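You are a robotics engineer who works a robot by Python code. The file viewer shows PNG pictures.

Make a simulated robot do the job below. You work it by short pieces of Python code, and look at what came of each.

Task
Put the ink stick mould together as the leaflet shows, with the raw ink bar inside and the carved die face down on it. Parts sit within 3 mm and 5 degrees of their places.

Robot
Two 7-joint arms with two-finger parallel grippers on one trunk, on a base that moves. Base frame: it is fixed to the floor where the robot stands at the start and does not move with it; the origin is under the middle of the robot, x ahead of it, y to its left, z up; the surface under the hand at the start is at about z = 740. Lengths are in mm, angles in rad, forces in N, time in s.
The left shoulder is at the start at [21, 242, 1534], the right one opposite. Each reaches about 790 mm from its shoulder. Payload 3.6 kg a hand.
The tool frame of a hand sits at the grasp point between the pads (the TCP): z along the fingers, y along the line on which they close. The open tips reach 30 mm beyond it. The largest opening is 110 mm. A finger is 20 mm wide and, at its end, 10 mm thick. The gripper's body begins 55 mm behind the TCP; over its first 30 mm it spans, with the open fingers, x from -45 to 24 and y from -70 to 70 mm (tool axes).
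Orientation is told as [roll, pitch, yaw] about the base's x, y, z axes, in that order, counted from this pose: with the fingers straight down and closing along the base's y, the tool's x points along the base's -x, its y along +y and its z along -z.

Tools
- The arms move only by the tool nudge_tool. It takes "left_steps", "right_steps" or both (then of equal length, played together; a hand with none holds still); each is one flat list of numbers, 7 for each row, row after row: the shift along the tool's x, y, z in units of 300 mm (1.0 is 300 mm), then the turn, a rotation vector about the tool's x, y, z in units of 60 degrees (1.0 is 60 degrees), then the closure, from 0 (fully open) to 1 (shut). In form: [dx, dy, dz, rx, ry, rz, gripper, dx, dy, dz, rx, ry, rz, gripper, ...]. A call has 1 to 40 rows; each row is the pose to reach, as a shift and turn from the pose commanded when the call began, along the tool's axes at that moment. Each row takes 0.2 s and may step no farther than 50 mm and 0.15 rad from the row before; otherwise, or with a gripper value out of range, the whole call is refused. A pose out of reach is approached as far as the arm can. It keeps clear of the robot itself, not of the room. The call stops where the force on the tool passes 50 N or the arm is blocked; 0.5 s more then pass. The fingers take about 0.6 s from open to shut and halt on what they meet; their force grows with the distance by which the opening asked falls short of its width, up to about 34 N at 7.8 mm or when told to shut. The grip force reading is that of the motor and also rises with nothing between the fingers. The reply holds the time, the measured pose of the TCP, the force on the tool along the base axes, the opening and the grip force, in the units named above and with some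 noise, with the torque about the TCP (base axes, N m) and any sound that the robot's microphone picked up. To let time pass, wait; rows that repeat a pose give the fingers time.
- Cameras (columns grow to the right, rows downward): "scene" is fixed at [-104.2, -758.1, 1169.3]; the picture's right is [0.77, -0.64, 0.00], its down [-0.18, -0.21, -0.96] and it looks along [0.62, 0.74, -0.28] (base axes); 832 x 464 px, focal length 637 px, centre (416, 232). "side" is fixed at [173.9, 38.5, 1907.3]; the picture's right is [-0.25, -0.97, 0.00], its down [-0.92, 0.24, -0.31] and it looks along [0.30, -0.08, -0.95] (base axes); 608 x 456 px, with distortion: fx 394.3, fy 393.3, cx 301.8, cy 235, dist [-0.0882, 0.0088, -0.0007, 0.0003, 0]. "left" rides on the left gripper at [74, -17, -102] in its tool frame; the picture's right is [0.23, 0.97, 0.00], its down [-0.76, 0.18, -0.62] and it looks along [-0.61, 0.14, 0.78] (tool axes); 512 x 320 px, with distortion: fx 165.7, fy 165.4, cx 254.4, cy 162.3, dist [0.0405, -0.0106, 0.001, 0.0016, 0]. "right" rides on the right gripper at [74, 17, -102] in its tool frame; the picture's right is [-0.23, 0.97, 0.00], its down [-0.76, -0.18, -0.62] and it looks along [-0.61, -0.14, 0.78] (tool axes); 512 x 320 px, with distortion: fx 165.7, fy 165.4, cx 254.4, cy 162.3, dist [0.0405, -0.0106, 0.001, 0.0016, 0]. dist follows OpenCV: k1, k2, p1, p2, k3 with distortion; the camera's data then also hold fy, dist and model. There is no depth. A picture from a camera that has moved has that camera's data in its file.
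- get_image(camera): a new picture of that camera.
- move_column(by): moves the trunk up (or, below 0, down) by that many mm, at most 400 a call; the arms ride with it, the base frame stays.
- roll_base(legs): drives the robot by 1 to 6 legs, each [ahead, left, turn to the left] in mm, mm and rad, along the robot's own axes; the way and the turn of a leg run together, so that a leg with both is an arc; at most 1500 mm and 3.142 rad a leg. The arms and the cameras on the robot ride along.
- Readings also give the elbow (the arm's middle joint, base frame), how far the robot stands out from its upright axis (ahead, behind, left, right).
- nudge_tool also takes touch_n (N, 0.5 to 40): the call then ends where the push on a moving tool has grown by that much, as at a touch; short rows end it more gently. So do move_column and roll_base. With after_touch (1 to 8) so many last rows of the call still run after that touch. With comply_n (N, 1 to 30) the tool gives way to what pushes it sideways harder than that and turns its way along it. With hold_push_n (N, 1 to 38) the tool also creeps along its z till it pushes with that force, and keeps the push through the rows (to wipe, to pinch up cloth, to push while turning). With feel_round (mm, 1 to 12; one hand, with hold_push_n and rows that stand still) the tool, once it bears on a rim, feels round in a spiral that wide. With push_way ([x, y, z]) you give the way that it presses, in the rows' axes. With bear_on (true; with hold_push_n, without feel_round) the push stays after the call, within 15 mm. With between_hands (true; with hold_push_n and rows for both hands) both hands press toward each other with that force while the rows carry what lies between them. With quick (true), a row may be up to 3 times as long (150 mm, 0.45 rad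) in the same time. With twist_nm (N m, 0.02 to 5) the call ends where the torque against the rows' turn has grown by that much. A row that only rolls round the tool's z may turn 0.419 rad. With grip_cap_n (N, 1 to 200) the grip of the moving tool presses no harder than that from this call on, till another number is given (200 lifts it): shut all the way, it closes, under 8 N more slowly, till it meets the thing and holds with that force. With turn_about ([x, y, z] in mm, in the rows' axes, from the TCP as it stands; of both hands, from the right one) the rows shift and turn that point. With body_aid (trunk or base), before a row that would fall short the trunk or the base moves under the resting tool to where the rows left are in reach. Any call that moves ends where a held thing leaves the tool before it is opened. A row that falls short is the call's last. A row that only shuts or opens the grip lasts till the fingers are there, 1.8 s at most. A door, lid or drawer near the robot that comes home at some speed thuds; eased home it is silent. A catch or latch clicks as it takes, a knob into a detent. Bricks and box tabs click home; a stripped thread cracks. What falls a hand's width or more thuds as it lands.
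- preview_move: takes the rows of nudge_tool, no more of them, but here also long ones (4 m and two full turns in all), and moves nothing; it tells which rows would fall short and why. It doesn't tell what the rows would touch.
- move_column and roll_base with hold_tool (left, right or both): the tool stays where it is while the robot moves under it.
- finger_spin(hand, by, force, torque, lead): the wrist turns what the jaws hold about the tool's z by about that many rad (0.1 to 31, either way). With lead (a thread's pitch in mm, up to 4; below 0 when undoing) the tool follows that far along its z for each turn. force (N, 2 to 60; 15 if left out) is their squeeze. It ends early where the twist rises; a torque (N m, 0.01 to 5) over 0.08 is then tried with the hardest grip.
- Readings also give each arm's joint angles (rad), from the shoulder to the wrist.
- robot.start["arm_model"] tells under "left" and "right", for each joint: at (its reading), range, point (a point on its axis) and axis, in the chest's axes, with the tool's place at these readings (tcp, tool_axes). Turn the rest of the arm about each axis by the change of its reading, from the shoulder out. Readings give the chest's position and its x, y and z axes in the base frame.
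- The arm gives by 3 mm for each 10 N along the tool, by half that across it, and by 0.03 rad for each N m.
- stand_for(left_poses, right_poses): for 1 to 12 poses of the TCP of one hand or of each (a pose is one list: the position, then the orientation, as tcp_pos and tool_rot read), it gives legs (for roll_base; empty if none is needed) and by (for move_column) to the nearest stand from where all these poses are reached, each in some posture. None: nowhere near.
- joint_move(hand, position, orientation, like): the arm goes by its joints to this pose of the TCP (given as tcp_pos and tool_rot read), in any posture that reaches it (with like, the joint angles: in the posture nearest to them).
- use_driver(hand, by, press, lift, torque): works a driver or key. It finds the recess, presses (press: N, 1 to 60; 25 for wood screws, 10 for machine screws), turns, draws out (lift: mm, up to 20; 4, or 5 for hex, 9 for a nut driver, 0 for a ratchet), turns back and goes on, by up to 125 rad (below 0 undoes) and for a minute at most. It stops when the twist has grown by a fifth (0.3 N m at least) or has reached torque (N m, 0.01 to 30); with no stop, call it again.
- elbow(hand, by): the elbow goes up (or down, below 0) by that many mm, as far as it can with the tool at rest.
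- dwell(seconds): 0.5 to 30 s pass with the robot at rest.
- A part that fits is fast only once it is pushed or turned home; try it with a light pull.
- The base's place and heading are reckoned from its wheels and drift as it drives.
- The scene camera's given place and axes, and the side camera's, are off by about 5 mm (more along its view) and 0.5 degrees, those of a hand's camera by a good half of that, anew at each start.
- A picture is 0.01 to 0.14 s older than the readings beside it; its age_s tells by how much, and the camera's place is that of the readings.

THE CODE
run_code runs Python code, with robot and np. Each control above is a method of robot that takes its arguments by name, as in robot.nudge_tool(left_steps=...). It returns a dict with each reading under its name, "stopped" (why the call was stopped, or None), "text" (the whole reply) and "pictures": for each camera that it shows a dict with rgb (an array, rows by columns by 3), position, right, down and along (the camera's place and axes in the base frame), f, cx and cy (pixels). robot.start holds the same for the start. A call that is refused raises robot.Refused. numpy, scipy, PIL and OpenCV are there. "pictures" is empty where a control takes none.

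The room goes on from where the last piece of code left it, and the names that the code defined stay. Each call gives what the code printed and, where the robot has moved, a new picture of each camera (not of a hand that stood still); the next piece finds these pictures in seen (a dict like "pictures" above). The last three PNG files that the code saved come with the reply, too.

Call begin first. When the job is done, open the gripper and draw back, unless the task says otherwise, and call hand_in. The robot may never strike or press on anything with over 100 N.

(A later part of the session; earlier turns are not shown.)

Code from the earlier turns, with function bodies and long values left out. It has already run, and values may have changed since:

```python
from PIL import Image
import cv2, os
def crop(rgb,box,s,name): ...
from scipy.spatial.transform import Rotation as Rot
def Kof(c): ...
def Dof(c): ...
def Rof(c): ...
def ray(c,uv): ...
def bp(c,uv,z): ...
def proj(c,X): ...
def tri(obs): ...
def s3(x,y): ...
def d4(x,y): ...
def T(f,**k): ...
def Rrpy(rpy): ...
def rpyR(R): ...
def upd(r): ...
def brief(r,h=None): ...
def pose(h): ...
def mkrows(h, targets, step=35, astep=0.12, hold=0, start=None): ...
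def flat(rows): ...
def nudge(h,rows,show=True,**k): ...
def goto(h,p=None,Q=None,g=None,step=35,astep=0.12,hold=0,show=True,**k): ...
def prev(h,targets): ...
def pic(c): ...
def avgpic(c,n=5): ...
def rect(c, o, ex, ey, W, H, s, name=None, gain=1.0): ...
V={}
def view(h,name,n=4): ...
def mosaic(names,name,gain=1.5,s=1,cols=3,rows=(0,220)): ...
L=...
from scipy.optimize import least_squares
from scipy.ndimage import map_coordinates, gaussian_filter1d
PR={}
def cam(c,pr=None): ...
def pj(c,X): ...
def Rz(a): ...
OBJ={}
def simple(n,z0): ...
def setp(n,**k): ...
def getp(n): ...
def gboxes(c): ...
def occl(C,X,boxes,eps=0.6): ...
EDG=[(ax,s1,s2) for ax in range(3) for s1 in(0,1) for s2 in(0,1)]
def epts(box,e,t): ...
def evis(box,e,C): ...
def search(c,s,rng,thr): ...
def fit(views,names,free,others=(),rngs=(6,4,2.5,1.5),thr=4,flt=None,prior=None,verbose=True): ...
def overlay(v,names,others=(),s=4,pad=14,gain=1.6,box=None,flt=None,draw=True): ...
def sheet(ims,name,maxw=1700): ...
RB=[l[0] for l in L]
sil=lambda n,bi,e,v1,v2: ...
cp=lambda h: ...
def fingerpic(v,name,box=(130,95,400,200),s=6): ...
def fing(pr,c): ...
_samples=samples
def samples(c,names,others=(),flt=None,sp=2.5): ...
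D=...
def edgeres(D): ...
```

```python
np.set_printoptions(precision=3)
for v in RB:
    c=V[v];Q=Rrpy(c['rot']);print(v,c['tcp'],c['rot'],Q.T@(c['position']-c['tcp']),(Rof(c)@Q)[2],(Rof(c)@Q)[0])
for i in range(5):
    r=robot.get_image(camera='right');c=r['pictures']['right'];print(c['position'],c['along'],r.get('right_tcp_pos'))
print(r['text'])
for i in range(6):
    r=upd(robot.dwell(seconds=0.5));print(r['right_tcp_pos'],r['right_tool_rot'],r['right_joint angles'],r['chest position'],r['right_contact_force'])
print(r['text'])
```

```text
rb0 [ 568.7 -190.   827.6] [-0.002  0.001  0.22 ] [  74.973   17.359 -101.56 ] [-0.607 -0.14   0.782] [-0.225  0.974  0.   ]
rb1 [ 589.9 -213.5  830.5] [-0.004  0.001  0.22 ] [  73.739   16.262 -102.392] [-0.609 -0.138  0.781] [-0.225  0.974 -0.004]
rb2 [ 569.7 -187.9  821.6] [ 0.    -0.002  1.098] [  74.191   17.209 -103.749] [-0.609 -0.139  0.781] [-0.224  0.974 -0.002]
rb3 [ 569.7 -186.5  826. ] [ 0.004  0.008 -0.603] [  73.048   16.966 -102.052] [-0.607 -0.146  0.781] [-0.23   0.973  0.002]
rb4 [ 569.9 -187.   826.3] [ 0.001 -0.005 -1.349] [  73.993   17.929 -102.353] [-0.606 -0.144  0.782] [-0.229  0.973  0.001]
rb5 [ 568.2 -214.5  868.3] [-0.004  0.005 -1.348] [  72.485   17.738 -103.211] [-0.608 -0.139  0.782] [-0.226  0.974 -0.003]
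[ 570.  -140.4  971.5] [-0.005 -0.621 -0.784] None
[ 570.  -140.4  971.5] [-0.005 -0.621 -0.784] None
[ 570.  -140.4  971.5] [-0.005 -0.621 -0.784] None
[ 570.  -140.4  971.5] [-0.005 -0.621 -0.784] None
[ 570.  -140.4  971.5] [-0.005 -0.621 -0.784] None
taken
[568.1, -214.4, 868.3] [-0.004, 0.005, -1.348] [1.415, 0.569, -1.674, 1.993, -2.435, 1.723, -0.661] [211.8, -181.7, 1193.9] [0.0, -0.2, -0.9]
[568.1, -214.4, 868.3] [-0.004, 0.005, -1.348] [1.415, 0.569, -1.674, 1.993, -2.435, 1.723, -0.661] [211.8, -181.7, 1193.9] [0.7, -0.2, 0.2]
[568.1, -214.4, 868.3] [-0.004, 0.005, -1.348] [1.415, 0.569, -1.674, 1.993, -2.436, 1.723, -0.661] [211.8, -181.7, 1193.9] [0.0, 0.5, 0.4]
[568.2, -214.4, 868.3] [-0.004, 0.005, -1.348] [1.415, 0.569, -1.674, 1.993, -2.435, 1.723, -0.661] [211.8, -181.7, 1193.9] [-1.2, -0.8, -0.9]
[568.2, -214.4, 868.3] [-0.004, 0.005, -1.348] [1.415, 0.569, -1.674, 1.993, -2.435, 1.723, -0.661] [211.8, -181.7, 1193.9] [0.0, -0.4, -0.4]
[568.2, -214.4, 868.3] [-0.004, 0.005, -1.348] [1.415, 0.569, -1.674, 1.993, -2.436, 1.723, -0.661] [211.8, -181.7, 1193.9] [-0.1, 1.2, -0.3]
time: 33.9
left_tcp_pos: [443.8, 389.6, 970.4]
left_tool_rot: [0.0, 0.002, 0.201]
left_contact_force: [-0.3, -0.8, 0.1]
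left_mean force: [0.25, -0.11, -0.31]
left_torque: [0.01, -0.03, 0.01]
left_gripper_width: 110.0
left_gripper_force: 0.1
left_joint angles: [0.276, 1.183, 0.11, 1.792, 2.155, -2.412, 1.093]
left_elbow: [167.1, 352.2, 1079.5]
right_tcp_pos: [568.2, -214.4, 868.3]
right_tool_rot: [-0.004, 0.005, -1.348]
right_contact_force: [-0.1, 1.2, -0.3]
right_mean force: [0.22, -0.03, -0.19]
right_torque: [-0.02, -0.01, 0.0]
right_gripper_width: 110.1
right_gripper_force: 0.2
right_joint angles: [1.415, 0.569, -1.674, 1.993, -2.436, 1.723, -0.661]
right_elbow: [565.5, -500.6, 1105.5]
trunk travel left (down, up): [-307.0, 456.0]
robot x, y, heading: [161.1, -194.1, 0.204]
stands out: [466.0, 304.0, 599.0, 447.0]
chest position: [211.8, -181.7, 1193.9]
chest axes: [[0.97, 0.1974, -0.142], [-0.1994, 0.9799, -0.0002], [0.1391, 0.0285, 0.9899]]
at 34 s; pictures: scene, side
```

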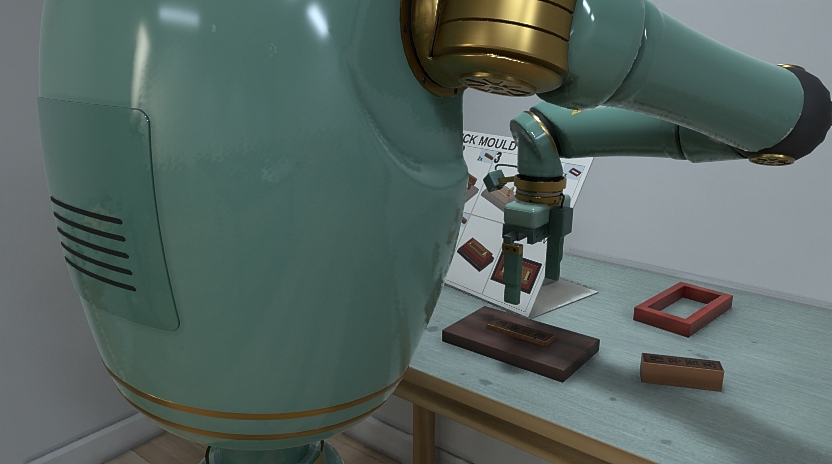

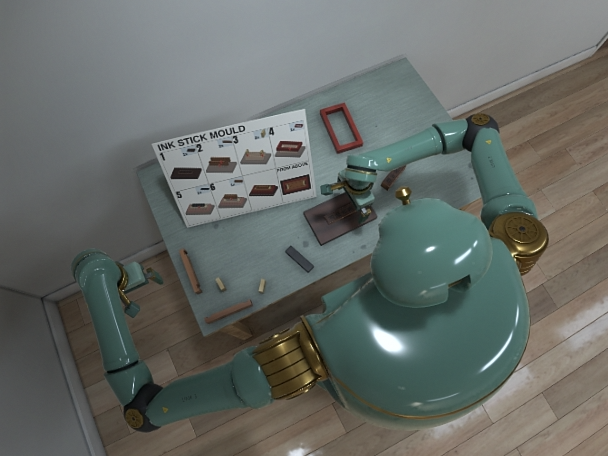

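```python
def orth(R): u,_,vt=np.linalg.svd(R);return u@vt
MNT={}
Ms=[(Rrpy(V[v]['rot']).T@(V[v]['position']-V[v]['tcp']),Rof(V[v])@Rrpy(V[v]['rot'])) for v in RB]
print(np.mean([m[0] for m in Ms],0),orth(np.mean([m[1] for m in Ms],0)))
def mount(h):
    p=np.array([74.,17 if h=='right' else -17,-102]);al=np.array([-0.607,-0.1413*(1 if h=='right' else -1),0.782]);al/=np.linalg.norm(al)
    rt=np.cross(al,[0,0,1.]);rt/=np.linalg.norm(rt)
    if rt[1]<0: rt=-rt
    return p,np.array([rt,np.cross(al,rt),al])
for h in('left','right'): MNT[h]=mount(h)
print(MNT['right'])
def variant(c,a):
    # a=0: pose from picture data, a=1: from TCP reading; made self-consistent
    p,M=MNT[c['hand']];Q1=Rrpy(c['rot']);t1=c['tcp']
    Q0=orth(Rof(c)).T@M;t0=c['position']-Q0@p
    Q=orth((1-a)*Q0+a*Q1);t=(1-a)*t0+a*t1
    o=dict(c);o['tcp']=t;o['rot']=rpyR(Q);o['position']=t+Q@p;o['right'],o['down'],o['along']=M@Q.T
    return o
RAW={v:V[v] for v in RB}
for a in(0,0.5,1):
    for v in RB: V[v]=variant(RAW[v],a)
    for j in range(6): PR[f'right.c{j}']=0.
    print('--- a',a)
    fit(RB,['fing'],list(cp('right')),rngs=(6,4,3,2),thr=6,prior=cp('right'))
    print(getp('right'))
    fit(RB,['base'],['base.x','base.y','base.a','base.W','base.L','tab.z'],rngs=(6,4,3),flt=sil,thr=8)
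    print(getp('base'),PR['tab.z'])
    if a==0: fingerpic('rb5','c.png')
    D=fit(RB,['base','fing'],['base.x','base.y','base.a','base.W','base.L','tab.z']+list(cp('right')),rngs=(4,3,2),flt=sil,thr=8,prior=cp('right'))
    print(getp('base'),PR['tab.z'],getp('right'))
    edgeres(D)
```

```text
[  73.738   17.244 -102.553] [[-0.227  0.974 -0.001]
 [-0.761 -0.178 -0.624]
 [-0.608 -0.141  0.782]]
(array([  74.,   17., -102.]), array([[-0.227,  0.974,  0.   ],
       [-0.762, -0.177, -0.623],
       [-0.607, -0.141,  0.782]]))
--- a 0
resid {'rb0': (42, 0.2), 'rb1': (48, 0.22), 'rb2': (48, 0.18), 'rb3': (44, 0.21), 'rb4': (48, 0.15), 'rb5': (48, 0.17)}
{'c0': -0.95, 'c1': 2.28, 'c2': 6.91, 'c3': -12.55, 'c4': 1.97, 'c5': 4.67}
resid {'rb0': (199, 0.21), 'rb1': (211, 0.6), 'rb2': (163, 0.36), 'rb3': (146, 0.42), 'rb4': (144, 0.16), 'rb5': (165, 0.19)}
{'x': 573.89, 'y': -190.9, 'a': 0.2115, 'W': 118.54, 'L': 197.14, 'H': 18.0} 740.6307686510486
resid {'rb0': (229, 0.24), 'rb1': (254, 0.45), 'rb2': (208, 0.19), 'rb3': (190, 0.49), 'rb4': (194, 0.2), 'rb5': (214, 0.24)}
{'x': 573.73, 'y': -191.09, 'a': 0.2223, 'W': 118.25, 'L': 196.84, 'H': 18.0} 741.1357322432206 {'c0': -2.31, 'c1': 2.1, 'c2': 6.68, 'c3': -11.03, 'c4': -6.22, 'c5': 12.17}
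[('b0', '001', -0.05), ('b0', '011', -0.04), ('b0', '100', 0.22), ('b0', '111', 0.71), ('b0', '200', 0.23), ('b0', '201', -0.15), ('f0', '200', -0.31), ('f0', '001', 0.6), ('f0', '111', 0.58), ('f1', '201', 0.08)]
[('b0', '001', -0.45), ('b0', '011', 0.38), ('b0', '101', -1.06), ('b0', '111', -0.15), ('f0', '200', -0.31), ('f0', '001', 0.6), ('f0', '111', 0.59), ('f1', '201', 0.14), ('f1', '011', 0.12), ('f1', '111', -0.88)]
[('b0', '001', 0.29), ('b0', '011', 0.07), ('b0', '101', 0.09), ('b0', '111', 0.29), ('f0', '200', -0.31), ('f0', '001', 0.44), ('f0', '111', 0.51), ('f1', '201', 0.11), ('f1', '011', 0.24), ('f1', '111', -0.97)]
[('b0', '001', 0.0), ('b0', '011', -0.86), ('b0', '101', 0.46), ('b0', '111', 0.55), ('f0', '200', -0.41), ('f0', '001', 0.54), ('f1', '201', 0.09), ('f1', '011', 0.13), ('f1', '111', -0.97)]
[('b0', '011', 1.1), ('b0', '101', -0.13), ('b0', '111', -0.05), ('f0', '200', -0.42), ('f0', '001', 0.36), ('f0', '111', 0.42), ('f1', '201', 0.06), ('f1', '011', 0.21), ('f1', '111', -1.06)]
[('b0', '001', -0.43), ('b0', '101', 0.12), ('b0', '111', -0.14), ('f0', '200', -0.44), ('f0', '001', 0.29), ('f0', '111', 0.39), ('f1', '201', 0.06), ('f1', '011', 0.18), ('f1', '111', -1.07)]
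--- a 0.5
resid {'rb0': (42, 0.2), 'rb1': (48, 0.22), 'rb2': (48, 0.18), 'rb3': (44, 0.21), 'rb4': (48, 0.15), 'rb5': (48, 0.17)}
{'c0': -0.95, 'c1': 2.28, 'c2': 6.91, 'c3': -12.55, 'c4': 1.97, 'c5': 4.67}
resid {'rb0': (198, 0.21), 'rb1': (210, 0.31), 'rb2': (160, 0.44), 'rb3': (145, 0.43), 'rb4': (144, 0.21), 'rb5': (166, 0.27)}
{'x': 573.64, 'y': -190.86, 'a': 0.2114, 'W': 117.65, 'L': 196.64, 'H': 18.0} 741.2341324893039
resid {'rb0': (233, 0.2), 'rb1': (254, 0.23), 'rb2': (206, 0.35), 'rb3': (191, 0.35), 'rb4': (193, 0.22), 'rb5': (213, 0.24)}
{'x': 573.62, 'y': -190.78, 'a': 0.2199, 'W': 117.49, 'L': 196.26, 'H': 18.0} 741.7326875469582 {'c0': -2.53, 'c1': 1.94, 'c2': 6.67, 'c3': -9.55, 'c4': -7.84, 'c5': 8.82}
[('b0', '001', -0.21), ('b0', '011', -0.26), ('b0', '100', -0.17), ('b0', '111', 0.21), ('b0', '200', 0.5), ('b0', '201', -0.7), ('f0', '200', -0.18), ('f0', '001', 0.44), ('f0', '111', 0.27), ('f1', '201', 0.18), ('f1', '011', 0.17)]
[('b0', '001', -0.32), ('b0', '011', 0.09), ('b0', '101', -0.32), ('b0', '111', 0.0), ('f0', '200', -0.17), ('f0', '001', 0.42), ('f0', '111', 0.27), ('f1', '201', 0.22), ('f1', '011', -0.02), ('f1', '111', -0.78)]
[('b0', '001', 0.21), ('b0', '011', -0.72), ('b0', '101', 0.39), ('b0', '111', 0.72), ('f0', '200', -0.18), ('f0', '001', 0.28), ('f0', '111', 0.2), ('f1', '201', 0.21), ('f1', '011', 0.1), ('f1', '111', -0.86)]
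[('b0', '001', 0.4), ('b0', '011', 0.06), ('b0', '101', 0.59), ('b0', '111', 0.28), ('f0', '200', -0.3), ('f0', '001', 0.37), ('f1', '201', 0.18), ('f1', '011', -0.01), ('f1', '111', -0.87)]
[('b0', '011', 0.04), ('b0', '101', -0.14), ('b0', '111', -0.32), ('f0', '200', -0.31), ('f0', '001', 0.19), ('f0', '111', 0.1), ('f1', '201', 0.18), ('f1', '011', 0.06), ('f1', '111', -0.96)]
[('b0', '001', -0.07), ('b0', '101', 0.37), ('b0', '111', 0.08), ('f0', '200', -0.33), ('f0', '001', 0.13), ('f0', '111', 0.07), ('f1', '201', 0.16), ('f1', '011', 0.04), ('f1', '111', -0.97)]
--- a 1
resid {'rb0': (42, 0.2), 'rb1': (48, 0.22), 'rb2': (48, 0.18), 'rb3': (44, 0.21), 'rb4': (48, 0.15), 'rb5': (48, 0.17)}
{'c0': -0.95, 'c1': 2.28, 'c2': 6.91, 'c3': -12.55, 'c4': 1.96, 'c5': 4.67}
resid {'rb0': (200, 0.61), 'rb1': (209, 0.17), 'rb2': (158, 0.29), 'rb3': (144, 0.66), 'rb4': (143, 0.33), 'rb5': (166, 0.7)}
{'x': 573.36, 'y': -190.89, 'a': 0.2111, 'W': 117.04, 'L': 196.25, 'H': 18.0} 741.7160217630261
resid {'rb0': (233, 0.51), 'rb1': (257, 0.15), 'rb2': (205, 0.39), 'rb3': (191, 0.45), 'rb4': (193, 0.34), 'rb5': (213, 0.34)}
{'x': 573.51, 'y': -190.46, 'a': 0.215, 'W': 117.13, 'L': 195.8, 'H': 18.0} 742.0707757296226 {'c0': -2.39, 'c1': 1.75, 'c2': 6.73, 'c3': -8.15, 'c4': -7.18, 'c5': 3.82}
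[('b0', '001', -0.43), ('b0', '011', -0.38), ('b0', '100', -0.82), ('b0', '111', -0.26), ('b0', '200', 1.02), ('b0', '201', -1.62), ('f0', '200', -0.0), ('f0', '001', 0.21), ('f0', '111', -0.2), ('f1', '201', 0.31), ('f1', '011', -0.09)]
[('b0', '001', -0.16), ('b0', '011', -0.07), ('b0', '101', -0.06), ('b0', '111', 0.18), ('f0', '200', -0.03), ('f0', '001', 0.24), ('f0', '111', -0.21), ('f1', '201', 0.32), ('f1', '011', -0.25), ('f1', '111', -0.53)]
[('b0', '001', 0.11), ('b0', '011', -1.45), ('b0', '101', 0.46), ('b0', '111', 1.26), ('f0', '200', -0.03), ('f0', '001', 0.05), ('f0', '111', -0.25), ('f1', '201', 0.34), ('f1', '011', -0.13), ('f1', '111', -0.58)]
[('b0', '001', 0.72), ('b0', '011', 0.96), ('b0', '101', 0.48), ('b0', '111', 0.05), ('f0', '200', -0.15), ('f0', '001', 0.14), ('f1', '201', 0.28), ('f1', '011', -0.23), ('f1', '111', -0.6)]
[('b0', '011', -1.15), ('b0', '101', -0.27), ('b0', '111', -0.49), ('f0', '200', -0.16), ('f0', '001', -0.02), ('f0', '111', -0.37), ('f1', '201', 0.29), ('f1', '011', -0.17), ('f1', '111', -0.69)]
[('b0', '001', 0.24), ('b0', '101', 0.45), ('b0', '111', 0.39), ('f0', '200', -0.18), ('f0', '001', -0.11), ('f0', '111', -0.41), ('f1', '201', 0.28), ('f1', '011', -0.19), ('f1', '111', -0.69)]
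at 34 s; pictures: c.png
```

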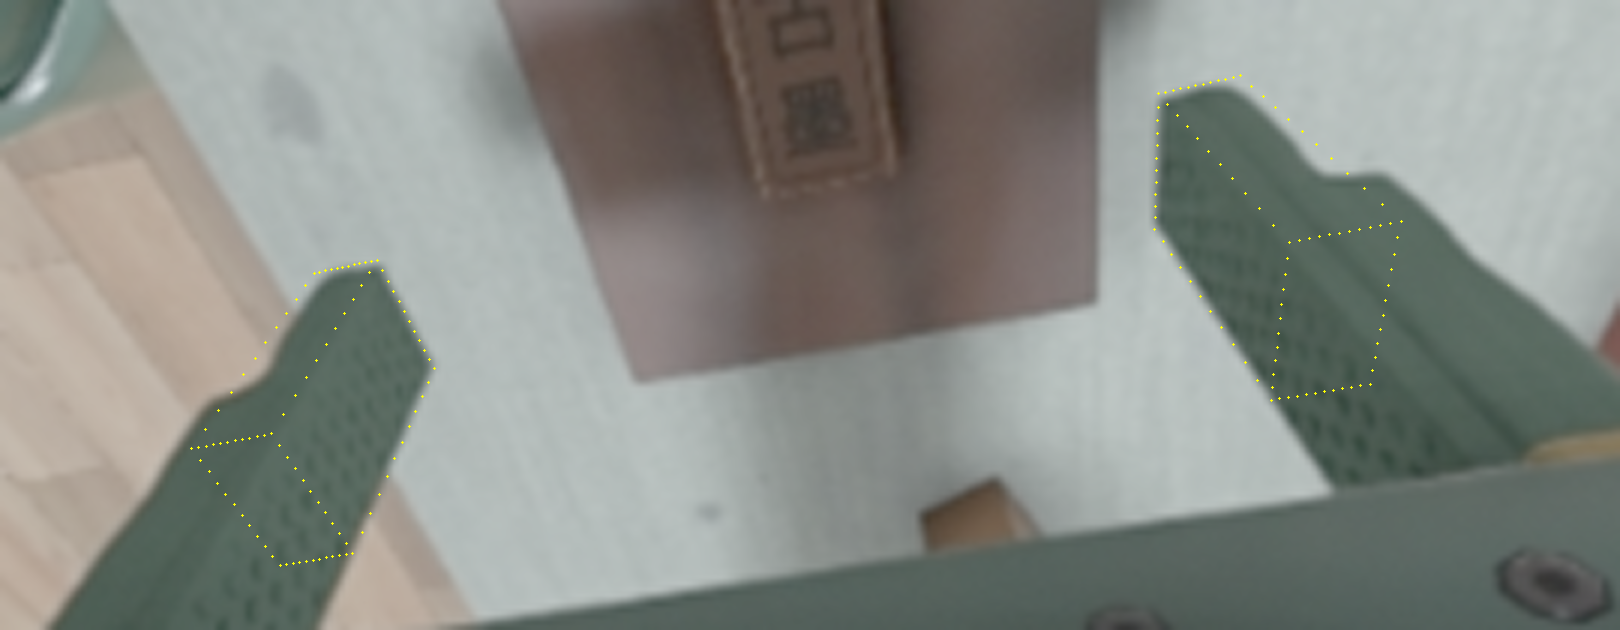

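```python
def view(h,name,n=4):
    r=upd(robot.dwell(seconds=0.5))
    c=avgpic(h,n); c['hand']=h
    c['tcp']=np.array(r[h+'_tcp_pos']);c['rot']=np.array(r[h+'_tool_rot']);c['w']=r[h+'_gripper_width']
    RAW[name]=c; V[name]=variant(c,0.5);V[name]['name']=name
    for j in range(6): PR[f'{name}.p{j}']=0.
    return V[name]
for v in RB:
    V[v]=variant(RAW[v],0.5);V[v]['name']=v
    for j in range(6): PR[f'{v}.p{j}']=0.
def tool(c,pr=None):
    pr=PR if pr is None else pr
    d=np.array([pr[f"{c['name']}.p{j}"] for j in range(6)])
    if '_Q' not in c: c['_Q']=Rrpy(c['rot'])
    return c['tcp']+d[:3],cv2.Rodrigues(d[3:]*0.001)[0]@c['_Q']
def cam(c,pr=None):
    pr=PR if pr is None else pr
    k=c['hand'];d=np.array([pr[f'{k}.c{j}'] for j in range(6)]);o=dict(c)
    if k in MNT:
        t,Q=tool(c,pr);p=t+Q@MNT[k][0];R=MNT[k][1]@Q.T
    else: p=np.array(c['position']);R=orth(Rof(c))
    o['position']=p+R.T@d[:3];o['right'],o['down'],o['along']=cv2.Rodrigues(d[3:]*0.001)[0]@R
    return o
def fing(pr,c):
    if 'tcp' not in c: return []
    t,Q=tool(c,pr);w=c['w']/2+pr['fing.dw'];hw=pr['fing.hw']
    return [(t,Q,np.array([-hw,w,-25]),np.array([hw,w+8,pr['fing.z']])),(t,Q,np.array([-hw,-w-8,-25]),np.array([hw,-w,pr['fing.z']]))]
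OBJ['fing']=fing
def vp(vs,s=0.4,sa=1.5,k=0.5): return {f'{v}.p{j}':(0,(s if j<3 else sa)/k) for v in vs if V[v]['hand'] in MNT for j in range(6)}
L2=[('rb6',[575,-190,850],[0.35,0,-0.5],0.3),('rb7',[560,-200,840],[0,-0.45,0.22],0.0),('rb8',[575,-230,860],[-0.3,0.0,0.22],0.6),
    ('rd0',[660,-400,850],[0,0,0.22],0.45),('rd1',[660,-400,830],[0,0,-0.7],0.0),('rf0',[800,-300,850],[0,-0.3,0.1],0.0)]
for n,p,q,g in L2:
    goto('right',p,q,g,hold=2); view('right',n)
mosaic([l[0] for l in L2],'a.png')
```

```text
right pos [575.7, -191.4, 850.7] rot [0.347, -0.006, -0.5] F [-1.2, -0.7, -0.1] Tq [0.0, -0.03, 0.0] w 76.8 gf 0.0
right pos [560.4, -199.5, 838.0] rot [0.002, -0.456, 0.218] F [-0.9, 0.9, 0.8] Tq [-0.01, 0.02, 0.0] w 110.0 gf 0.0
right pos [577.9, -230.0, 863.0] rot [-0.295, 0.005, 0.226] F [1.0, 0.3, 0.1] Tq [0.02, 0.01, -0.02] w 43.8 gf 0.2
right pos [658.1, -400.2, 851.4] rot [-0.001, -0.003, 0.217] F [0.0, 0.6, 0.1] Tq [0.0, 0.02, -0.03] w 60.1 gf 0.0
right pos [661.8, -401.1, 828.0] rot [-0.002, 0.001, -0.701] F [0.9, -0.1, 0.6] Tq [0.03, -0.01, -0.04] w 109.8 gf 0.0
right pos [800.0, -300.3, 849.7] rot [-0.002, -0.299, 0.096] F [0.2, 0.2, 0.5] Tq [0.0, 0.02, -0.02] w 109.8 gf 0.0
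at 50 s; pictures: scene, right, side, a.png
```

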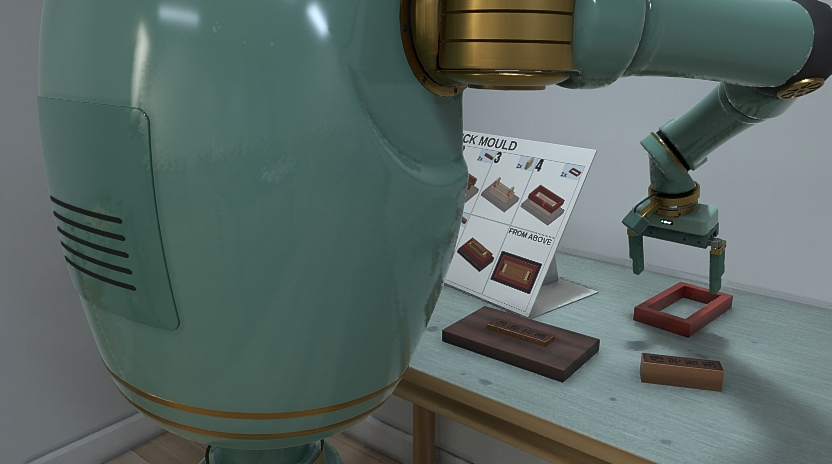

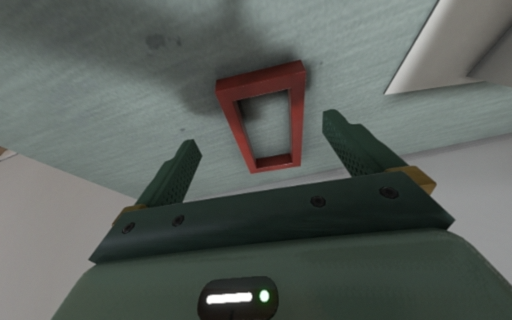

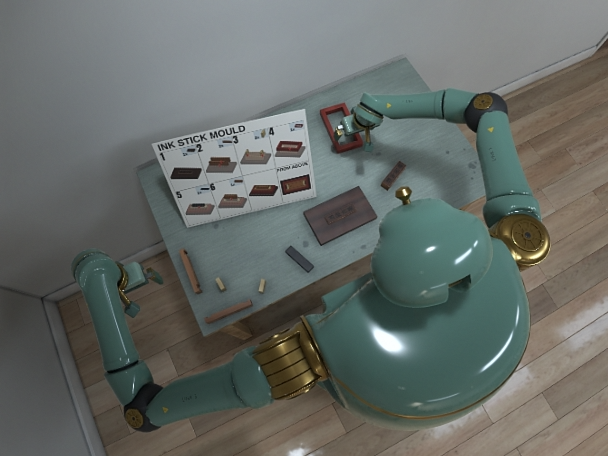

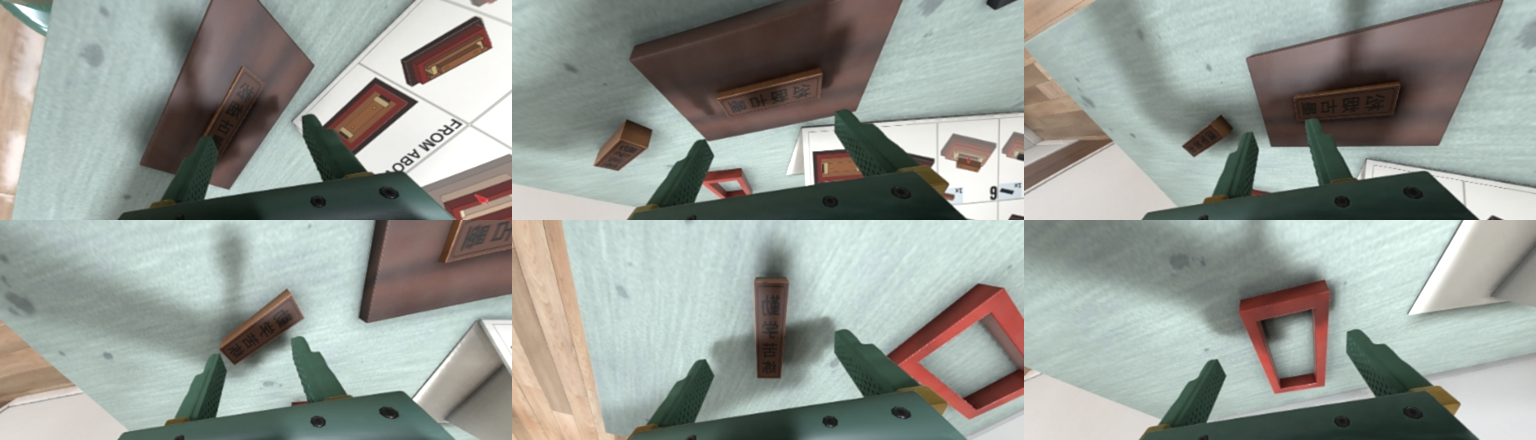

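```python
for n,p,q,g in [('rf1',[850,-285,840],[0,-0.25,0.1],0),('rf2',[820,-300,850],[0,-0.15,-0.7],0)]:
    goto('right',p,q,g); view('right',n)
goto('right',[640,-480,900],[0,0,0.2],0)
def frameboxes(o,R,pr,z0):
    W,Lh,H,w,l=pr['frame.W']/2,pr['frame.L']/2,pr['frame.H'],pr['frame.w']/2,pr['frame.l']/2
    A=np.array
    return [(o,R,A([-W,-Lh,z0]),A([-w,Lh,z0+H])),(o,R,A([w,-Lh,z0]),A([W,Lh,z0+H])),(o,R,A([-W,-Lh,z0]),A([W,-l,z0+H])),(o,R,A([-W,l,z0]),A([W,Lh,z0+H]))]
OBJ['frame']=lambda pr,c=None: frameboxes(np.array([pr['frame.x'],pr['frame.y'],0]),Rz(pr['frame.a']),pr,pr['tab.z'])
setp('frame',x=880,y=-284,a=0.1-np.pi/2,W=92,L=172,H=22,w=60,l=140)
setp('die',x=663,y=-400,a=-0.85-np.pi/2,W=27,L=98,H=28);OBJ['die']=simple('die',lambda p:p['tab.z'])
def std(n,bi,e,v1,v2):
    if n.startswith('frame'):
        if bi<2: return e[0]==1 or (e[0]==2 and e[1]==bi and v1!=v2)
        return e[0]==0
    return v1!=v2
def alle(n,bi,e,v1,v2):
    return std(n,bi,e,v1,v2) if n.startswith('frame') else True
PR.update({'right.c0':-2.5,'right.c1':1.9,'right.c2':6.7,'right.c3':-9.5,'right.c4':-7.8,'right.c5':8})
setp('base',x=573.6,y=-190.8,a=0.215,W=117.5,L=196.3);PR['tab.z']=741.7
xya=lambda n:[n+'.x',n+'.y',n+'.a']
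fit(['rd0','rd1'],['die'],xya('die'),rngs=(10,6,3),flt=std,thr=8)
fit(['rf0','rf1','rf2','rd1'],['frame'],xya('frame'),rngs=(10,6,3),flt=std,thr=8)
print(getp('die'),getp('frame'))
sheet([overlay(v,['die'],s=3,flt=alle) for v in ['rd0','rd1','rb7']]+[overlay(v,['frame'],s=3,flt=alle) for v in ['rf0','rf1','rf2','rd1']],'a.png')
```

```text
right pos [849.2, -283.4, 839.6] rot [0.003, -0.247, 0.101] F [-0.7, -0.6, 1.2] Tq [-0.02, -0.04, 0.0] w 109.8 gf 0.1
right pos [819.5, -300.4, 850.2] rot [0.0, -0.152, -0.696] F [0.4, 0.1, -0.2] Tq [0.01, 0.04, 0.03] w 109.8 gf 0.3
right pos [639.5, -480.3, 899.8] rot [0.008, -0.005, 0.201] F [0.2, -0.5, 0.3] Tq [-0.01, 0.01, 0.01] w 109.8 gf 0.0
resid {'rd0': (76, 0.47), 'rd1': (98, 0.33)}
resid {'rf0': (338, 0.59), 'rf1': (460, 1.1), 'rf2': (373, 0.86), 'rd1': (170, 0.69)}
{'x': 660.6, 'y': -397.32, 'a': -2.4983, 'W': 27.0, 'L': 98.0, 'H': 28.0} {'x': 879.18, 'y': -284.28, 'a': -1.4864, 'W': 92.0, 'L': 172.0, 'H': 22.0, 'w': 60.0, 'l': 140.0}
at 56 s; pictures: scene, right, side, a.png
```

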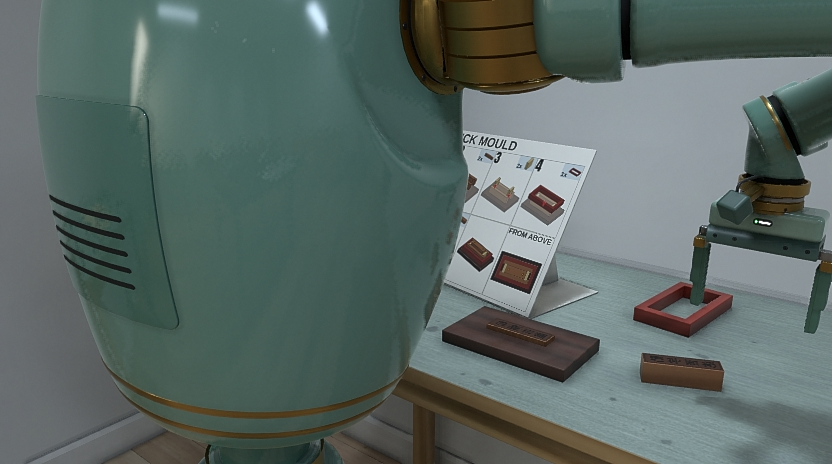

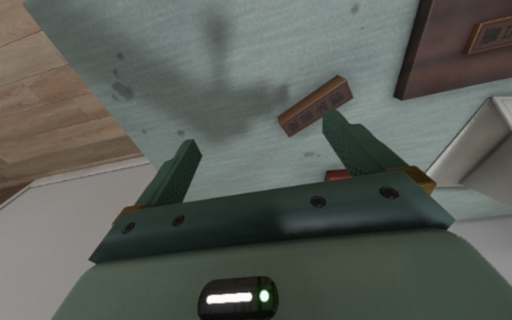

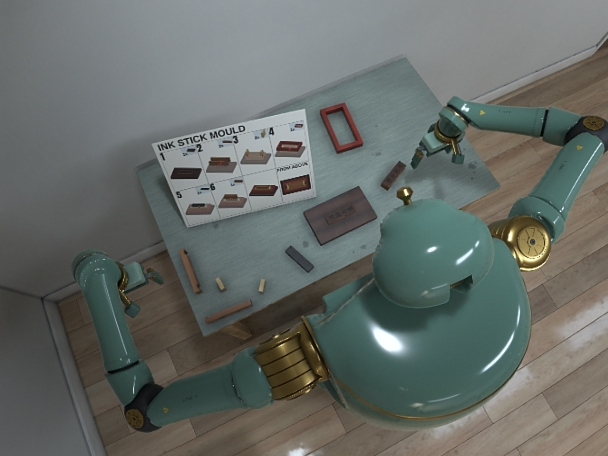

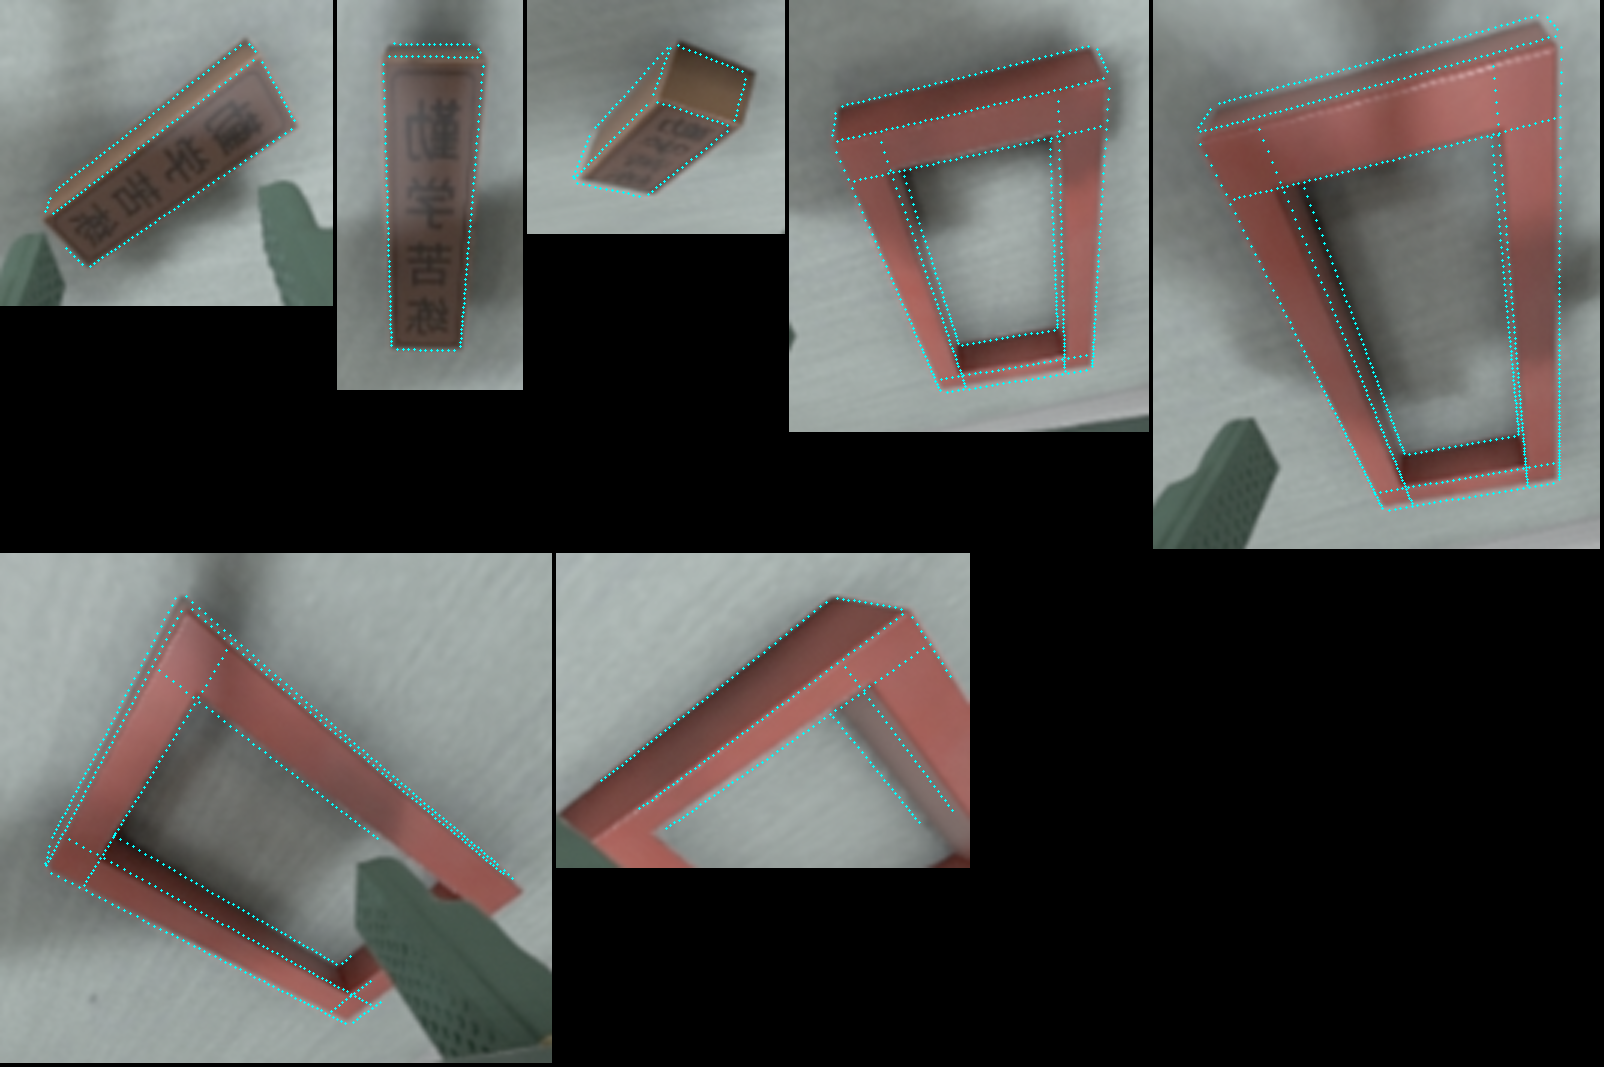

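```python
import time
def vres(c,ss,pr,names):
    cc=cam(c,pr);B={n:OBJ[n](pr,c) for n in names}
    X=np.vstack([epts(B[s['n']][s['bi']],s['e'],s['t']) for s in ss])
    return ((pj(cc,X)-np.vstack([s['m'] for s in ss]))*np.vstack([s['nr'] for s in ss])).sum(1)
def fit(views,names,free,others=(),rngs=(6,4,2.5,1.5),thr=4,flt=None,prior=None,verbose=True,its=4,fs=0.35):
    prior=prior or {};free=list(dict.fromkeys(list(free)+list(prior)))
    for rng in rngs:
        D=[(V[v],[x for x in(search(V[v],s,rng,thr) for s in samples(V[v],names,others,flt)) if len(x['t'])]) for v in views]
        D=[d for d in D if d[1]]
        for it in range(its):
            A=np.zeros((len(free),)*2);b=np.zeros(len(free));R_=[]
            for c,ss in D:
                r0=vres(c,ss,PR,names);J=np.zeros((len(r0),len(free)));R_.append(r0)
                for i,k in enumerate(free):
                    pre=k.split('.')[0]
                    if pre in V and pre!=c['name']: continue
                    if pre in('left','right','scene','side') and pre!=c['hand']: continue
                    old=PR[k];PR[k]=old+1e-4;J[:,i]=(vres(c,ss,PR,names)-r0)/1e-4;PR[k]=old
                w=1/(1+(r0/(fs*max(1,rng/2)))**2)
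                w=w*np.concatenate([np.full(len(s['t']),min(1,12/len(s['t']))*s.get('wt',1)) for s in ss])
                A+=J.T@(w[:,None]*J);b+=J.T@(w*r0)
            for i,k in enumerate(free):
                if k in prior: m,sg=prior[k];A[i,i]+=1/sg**2;b[i]+=(PR[k]-m)/sg**2
                A[i,i]+=1e-3
            dx=np.linalg.solve(A,-b)
            for k,d in zip(free,dx): PR[k]+=float(d)
    global COV;COV=dict(zip(free,np.sqrt(np.diag(np.linalg.inv(A)))*0.5))
    if verbose: print('resid',{c['name']:(len(o),round(float(np.median(np.abs(o))),2)) for (c,_),o in zip(D,R_)})
    return D
def show(*ns):
    for n in ns: print(n,{k.split('.')[1]:(round(v,4 if abs(v)<4 else 2),)+((round(float(COV[k]),3),) if k in COV else ()) for k,v in PR.items() if k.startswith(n+'.')})
RV=RB+['rb6','rb7','rb8','rd0','rd1','rf0','rf1','rf2']
cp=lambda h:{f'{h}.c{j}':(0,(6,6,10,12,12,12)[j]) for j in range(6)}
t0=time.time()
free=xya('base')+xya('die')+xya('frame')+['base.W','base.L','base.H','tab.z','die.W','die.L','die.H']+['frame.'+k for k in'WLHwl']
D=fit(RV,['base','die','frame','fing'],free,rngs=(4,3,2,1.5),thr=6,flt=std,prior={**cp('right'),**vp(RV),'fing.hw':(10,0.6),'fing.z':(30,0.6),'fing.dw':(0,0.6)})
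show('base','die','frame','tab','right','fing');print(time.time()-t0)
for v in RV: print(v,np.round([PR[f'{v}.p{j}'] for j in range(6)],2))
sheet([overlay(v,['die'],s=3,flt=alle) for v in ['rd0','rd1','rb7']]+[overlay(v,['frame'],s=3,flt=alle) for v in ['rf0','rf1','rf2','rd1']],'a.png')
```

```text
resid {'rb0': (310, 0.08), 'rb1': (330, 0.08), 'rb2': (478, 0.12), 'rb3': (190, 0.07), 'rb4': (192, 0.09), 'rb5': (338, 0.11), 'rb6': (217, 0.06), 'rb7': (360, 0.1), 'rb8': (336, 0.11), 'rd0': (237, 0.13), 'rd1': (320, 0.14), 'rf0': (386, 0.13), 'rf1': (532, 0.17), 'rf2': (546, 0.22)}
base {'x': (574.1, 0.165), 'y': (-190.95, 0.146), 'a': (0.2092, 0.001), 'W': (118.91, 0.199), 'L': (198.65, 0.307), 'H': (19.25, 0.259)}
die {'x': (660.6, 0.209), 'y': (-397.03, 0.225), 'a': (-2.5093, 0.002), 'W': (28.21, 0.103), 'L': (98.69, 0.198), 'H': (29.14, 0.182)}
frame {'x': (879.73, 0.4), 'y': (-285.5, 0.21), 'a': (-1.4969, 0.001), 'W': (92.14, 0.177), 'L': (171.37, 0.362), 'H': (22.28, 0.107), 'w': (63.73, 0.154), 'l': (141.75, 0.336)}
tab {'z': (740.24, 0.393)}
right {'c0': (-0.9587, 0.116), 'c1': (1.136, 0.211), 'c2': (4.47, 0.285), 'c3': (-1.2812, 0.883), 'c4': (2.1143, 0.743), 'c5': (3.0258, 0.442)}
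fing {'hw': (9.63, 0.041), 'z': (30.02, 0.276), 'dw': (0.7832, 0.078)}
8.365657567977905
rb0 [-0.31  0.17  0.11  0.01 -0.34 -0.42]
rb1 [-0.18 -0.36  0.03 -0.01  0.31 -0.1 ]
rb2 [ 0.39 -0.2   0.66 -0.32 -0.59 -1.27]
rb3 [ 0.5   0.24 -0.17 -0.12 -0.45  0.36]
rb4 [ 0.09  0.2  -0.36  0.12  0.02  0.15]
rb5 [ 0.39  0.4   0.1   0.17 -1.24  1.19]
rb6 [ 0.26 -0.17  0.12 -0.42 -0.4   0.04]
rb7 [ 0.03  0.1   0.5   0.08 -0.2   2.97]
rb8 [-0.67 -0.12 -0.42 -0.93  0.86  0.17]
rd0 [ 0.    0.27 -0.08 -1.12 -0.54  1.6 ]
rd1 [-0.39  0.09 -0.33 -1.31  1.51  0.51]
rf0 [-0.13 -0.14 -0.07 -0.32  0.44 -0.57]
rf1 [ 0.13 -0.14 -0.18 -0.45  0.37 -0.08]
rf2 [-0.1  -0.31  0.09 -0.18 -0.19 -1.05]
at 56 s; pictures: a.png
```

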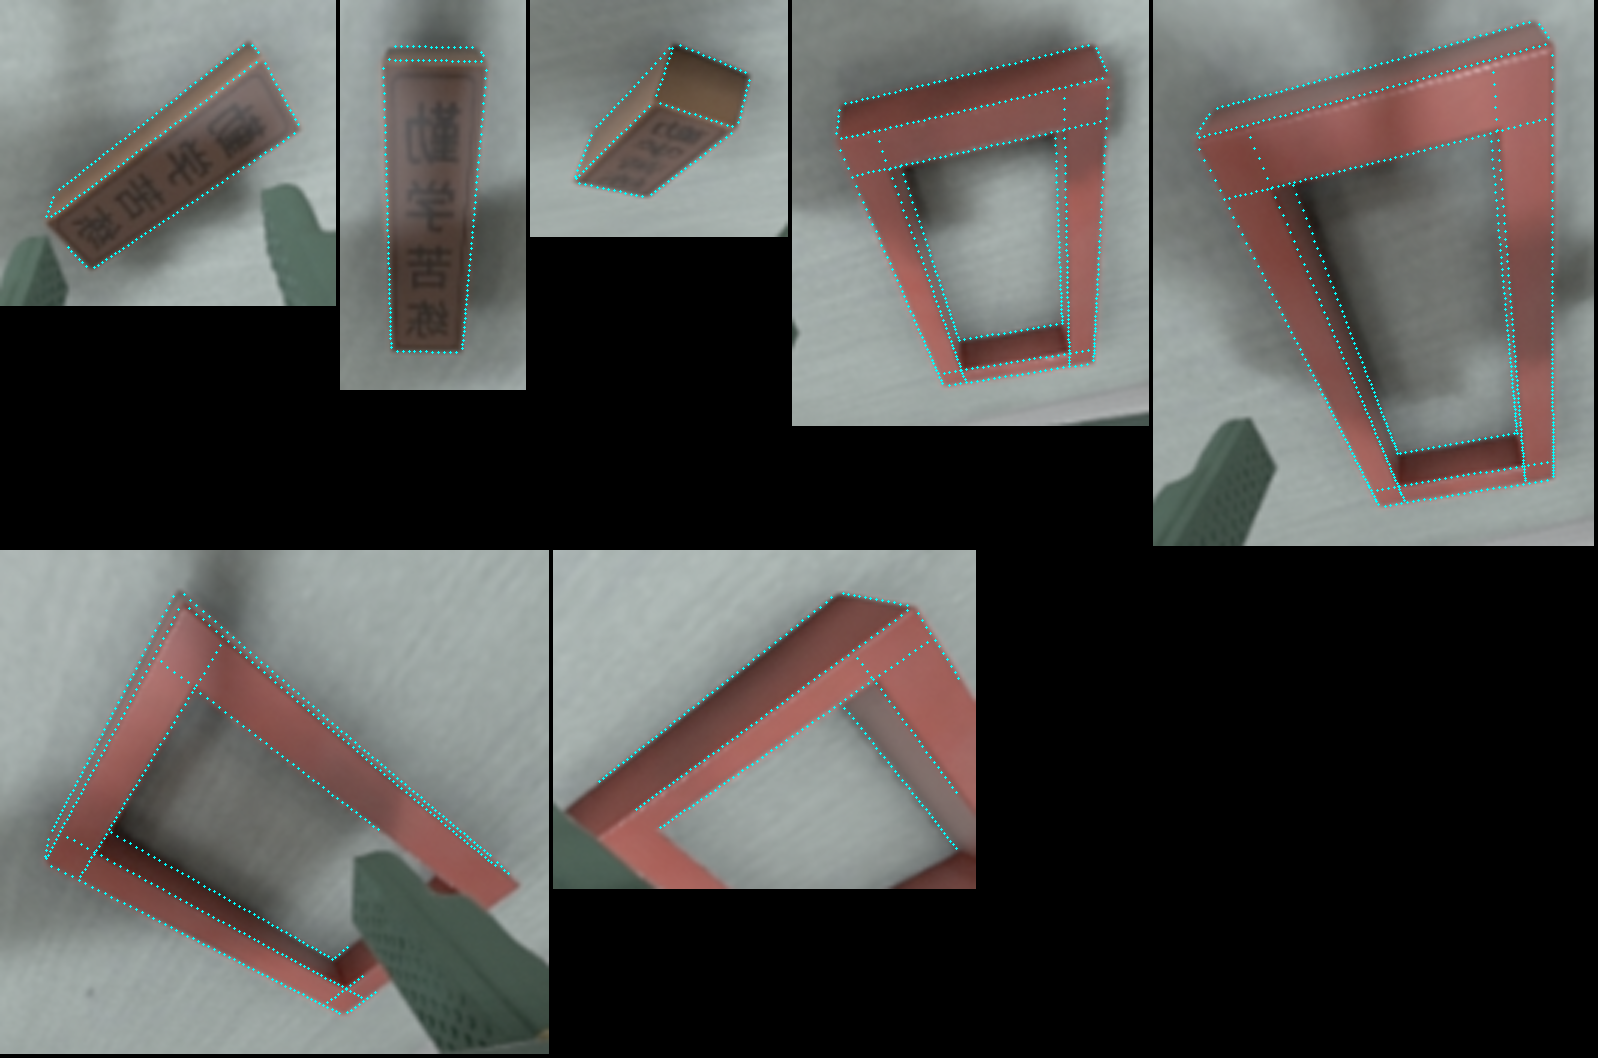

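```python
GAM=2.2
def search(c,s,rng,thr):
    if c.get('_g')!=GAM: c['_lin']=(np.asarray(c['rgb'],float)/255)**GAM;c['_g']=GAM
    img=c['_lin'];k=np.arange(-rng-1.5,rng+1.51,0.25)
    pr=0
    for tt in(-1,0,1):
        q=s['uv'][:,None,:]+k[None,:,None]*s['nr'][:,None,:]+tt*s['d'][:,None,:]
        pr=pr+np.stack([map_coordinates(img[...,ch],[q[...,1],q[...,0]],order=1,mode='nearest') for ch in range(3)],-1)/3
    gv=gaussian_filter1d(pr,2.0,axis=1,order=1,mode='nearest')*4
    g=np.linalg.norm(gv,axis=-1)
    gg=np.linalg.norm(gv*255/GAM*np.maximum(pr,1e-3)**(1/GAM-1),axis=-1)
    sc_=gg*np.exp(-0.5*(k/(rng*0.9))**2)
    ismax=np.zeros_like(g,bool);ismax[:,1:-1]=(g[:,1:-1]>=g[:,:-2])&(g[:,1:-1]>g[:,2:]);ismax[:,np.abs(k)>rng]=False
    sc_=np.where(ismax,sc_,0);i=np.clip(sc_.argmax(1),1,len(k)-2);ar=np.arange(len(i))
    a,b,d=g[ar,i-1],g[ar,i],g[ar,i+1];off=k[i]+0.25*0.5*(a-d)/np.minimum(a-2*b+d,-1e-12)
    ok=(sc_[ar,i]>0)&(gg[ar,i]>thr)
    s=dict(s);s['m']=(s['uv']+off[:,None]*s['nr'])[ok];s['t']=s['t'][ok];s['nr']=s['nr'][ok];s['g']=gg[ar,i][ok]
    return s
SAVE0=dict(PR)
D=fit(RV,['base','die','frame','fing'],free,rngs=(2,1.5),thr=6,flt=std,prior={**cp('right'),**vp(RV),'fing.hw':(10,0.6),'fing.z':(30,0.6),'fing.dw':(0,0.6)})
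show('base','die','frame','tab','right','fing')
setp('plate',W=30,L=100,H=6)
sheet([overlay(v,['plate'],s=5,gain=2.0,pad=8) for v in ['rb0','rb2','rb4','rb7','rb8','rd0']],'a.png')
sheet([overlay(v,['plate'],s=5,gain=2.0,pad=8,draw=False) for v in ['rb0','rb2','rb4','rb7','rb8','rd0']],'b.png')
```

```text
resid {'rb0': (308, 0.07), 'rb1': (331, 0.08), 'rb2': (477, 0.14), 'rb3': (188, 0.06), 'rb4': (182, 0.07), 'rb5': (335, 0.09), 'rb6': (219, 0.06), 'rb7': (359, 0.1), 'rb8': (337, 0.11), 'rd0': (240, 0.13), 'rd1': (300, 0.13), 'rf0': (384, 0.18), 'rf1': (516, 0.2), 'rf2': (536, 0.14)}
base {'x': (574.09, 0.164), 'y': (-191.02, 0.146), 'a': (0.2093, 0.001), 'W': (119.25, 0.196), 'L': (198.92, 0.303), 'H': (19.67, 0.252)}
die {'x': (660.51, 0.207), 'y': (-397.11, 0.223), 'a': (-2.5091, 0.001), 'W': (28.6, 0.102), 'L': (98.97, 0.193), 'H': (29.78, 0.174)}
frame {'x': (879.24, 0.398), 'y': (-285.35, 0.209), 'a': (-1.4946, 0.001), 'W': (92.17, 0.176), 'L': (170.88, 0.363), 'H': (23.14, 0.11), 'w': (64.47, 0.163), 'l': (141.94, 0.337)}
tab {'z': (740.08, 0.392)}
right {'c0': (-0.976, 0.115), 'c1': (1.2493, 0.21), 'c2': (4.28, 0.284), 'c3': (-1.6186, 0.872), 'c4': (2.2147, 0.741), 'c5': (3.4205, 0.442)}
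fing {'hw': (9.77, 0.041), 'z': (30.03, 0.276), 'dw': (0.6767, 0.077)}
at 56 s; pictures: a.png, b.png
```

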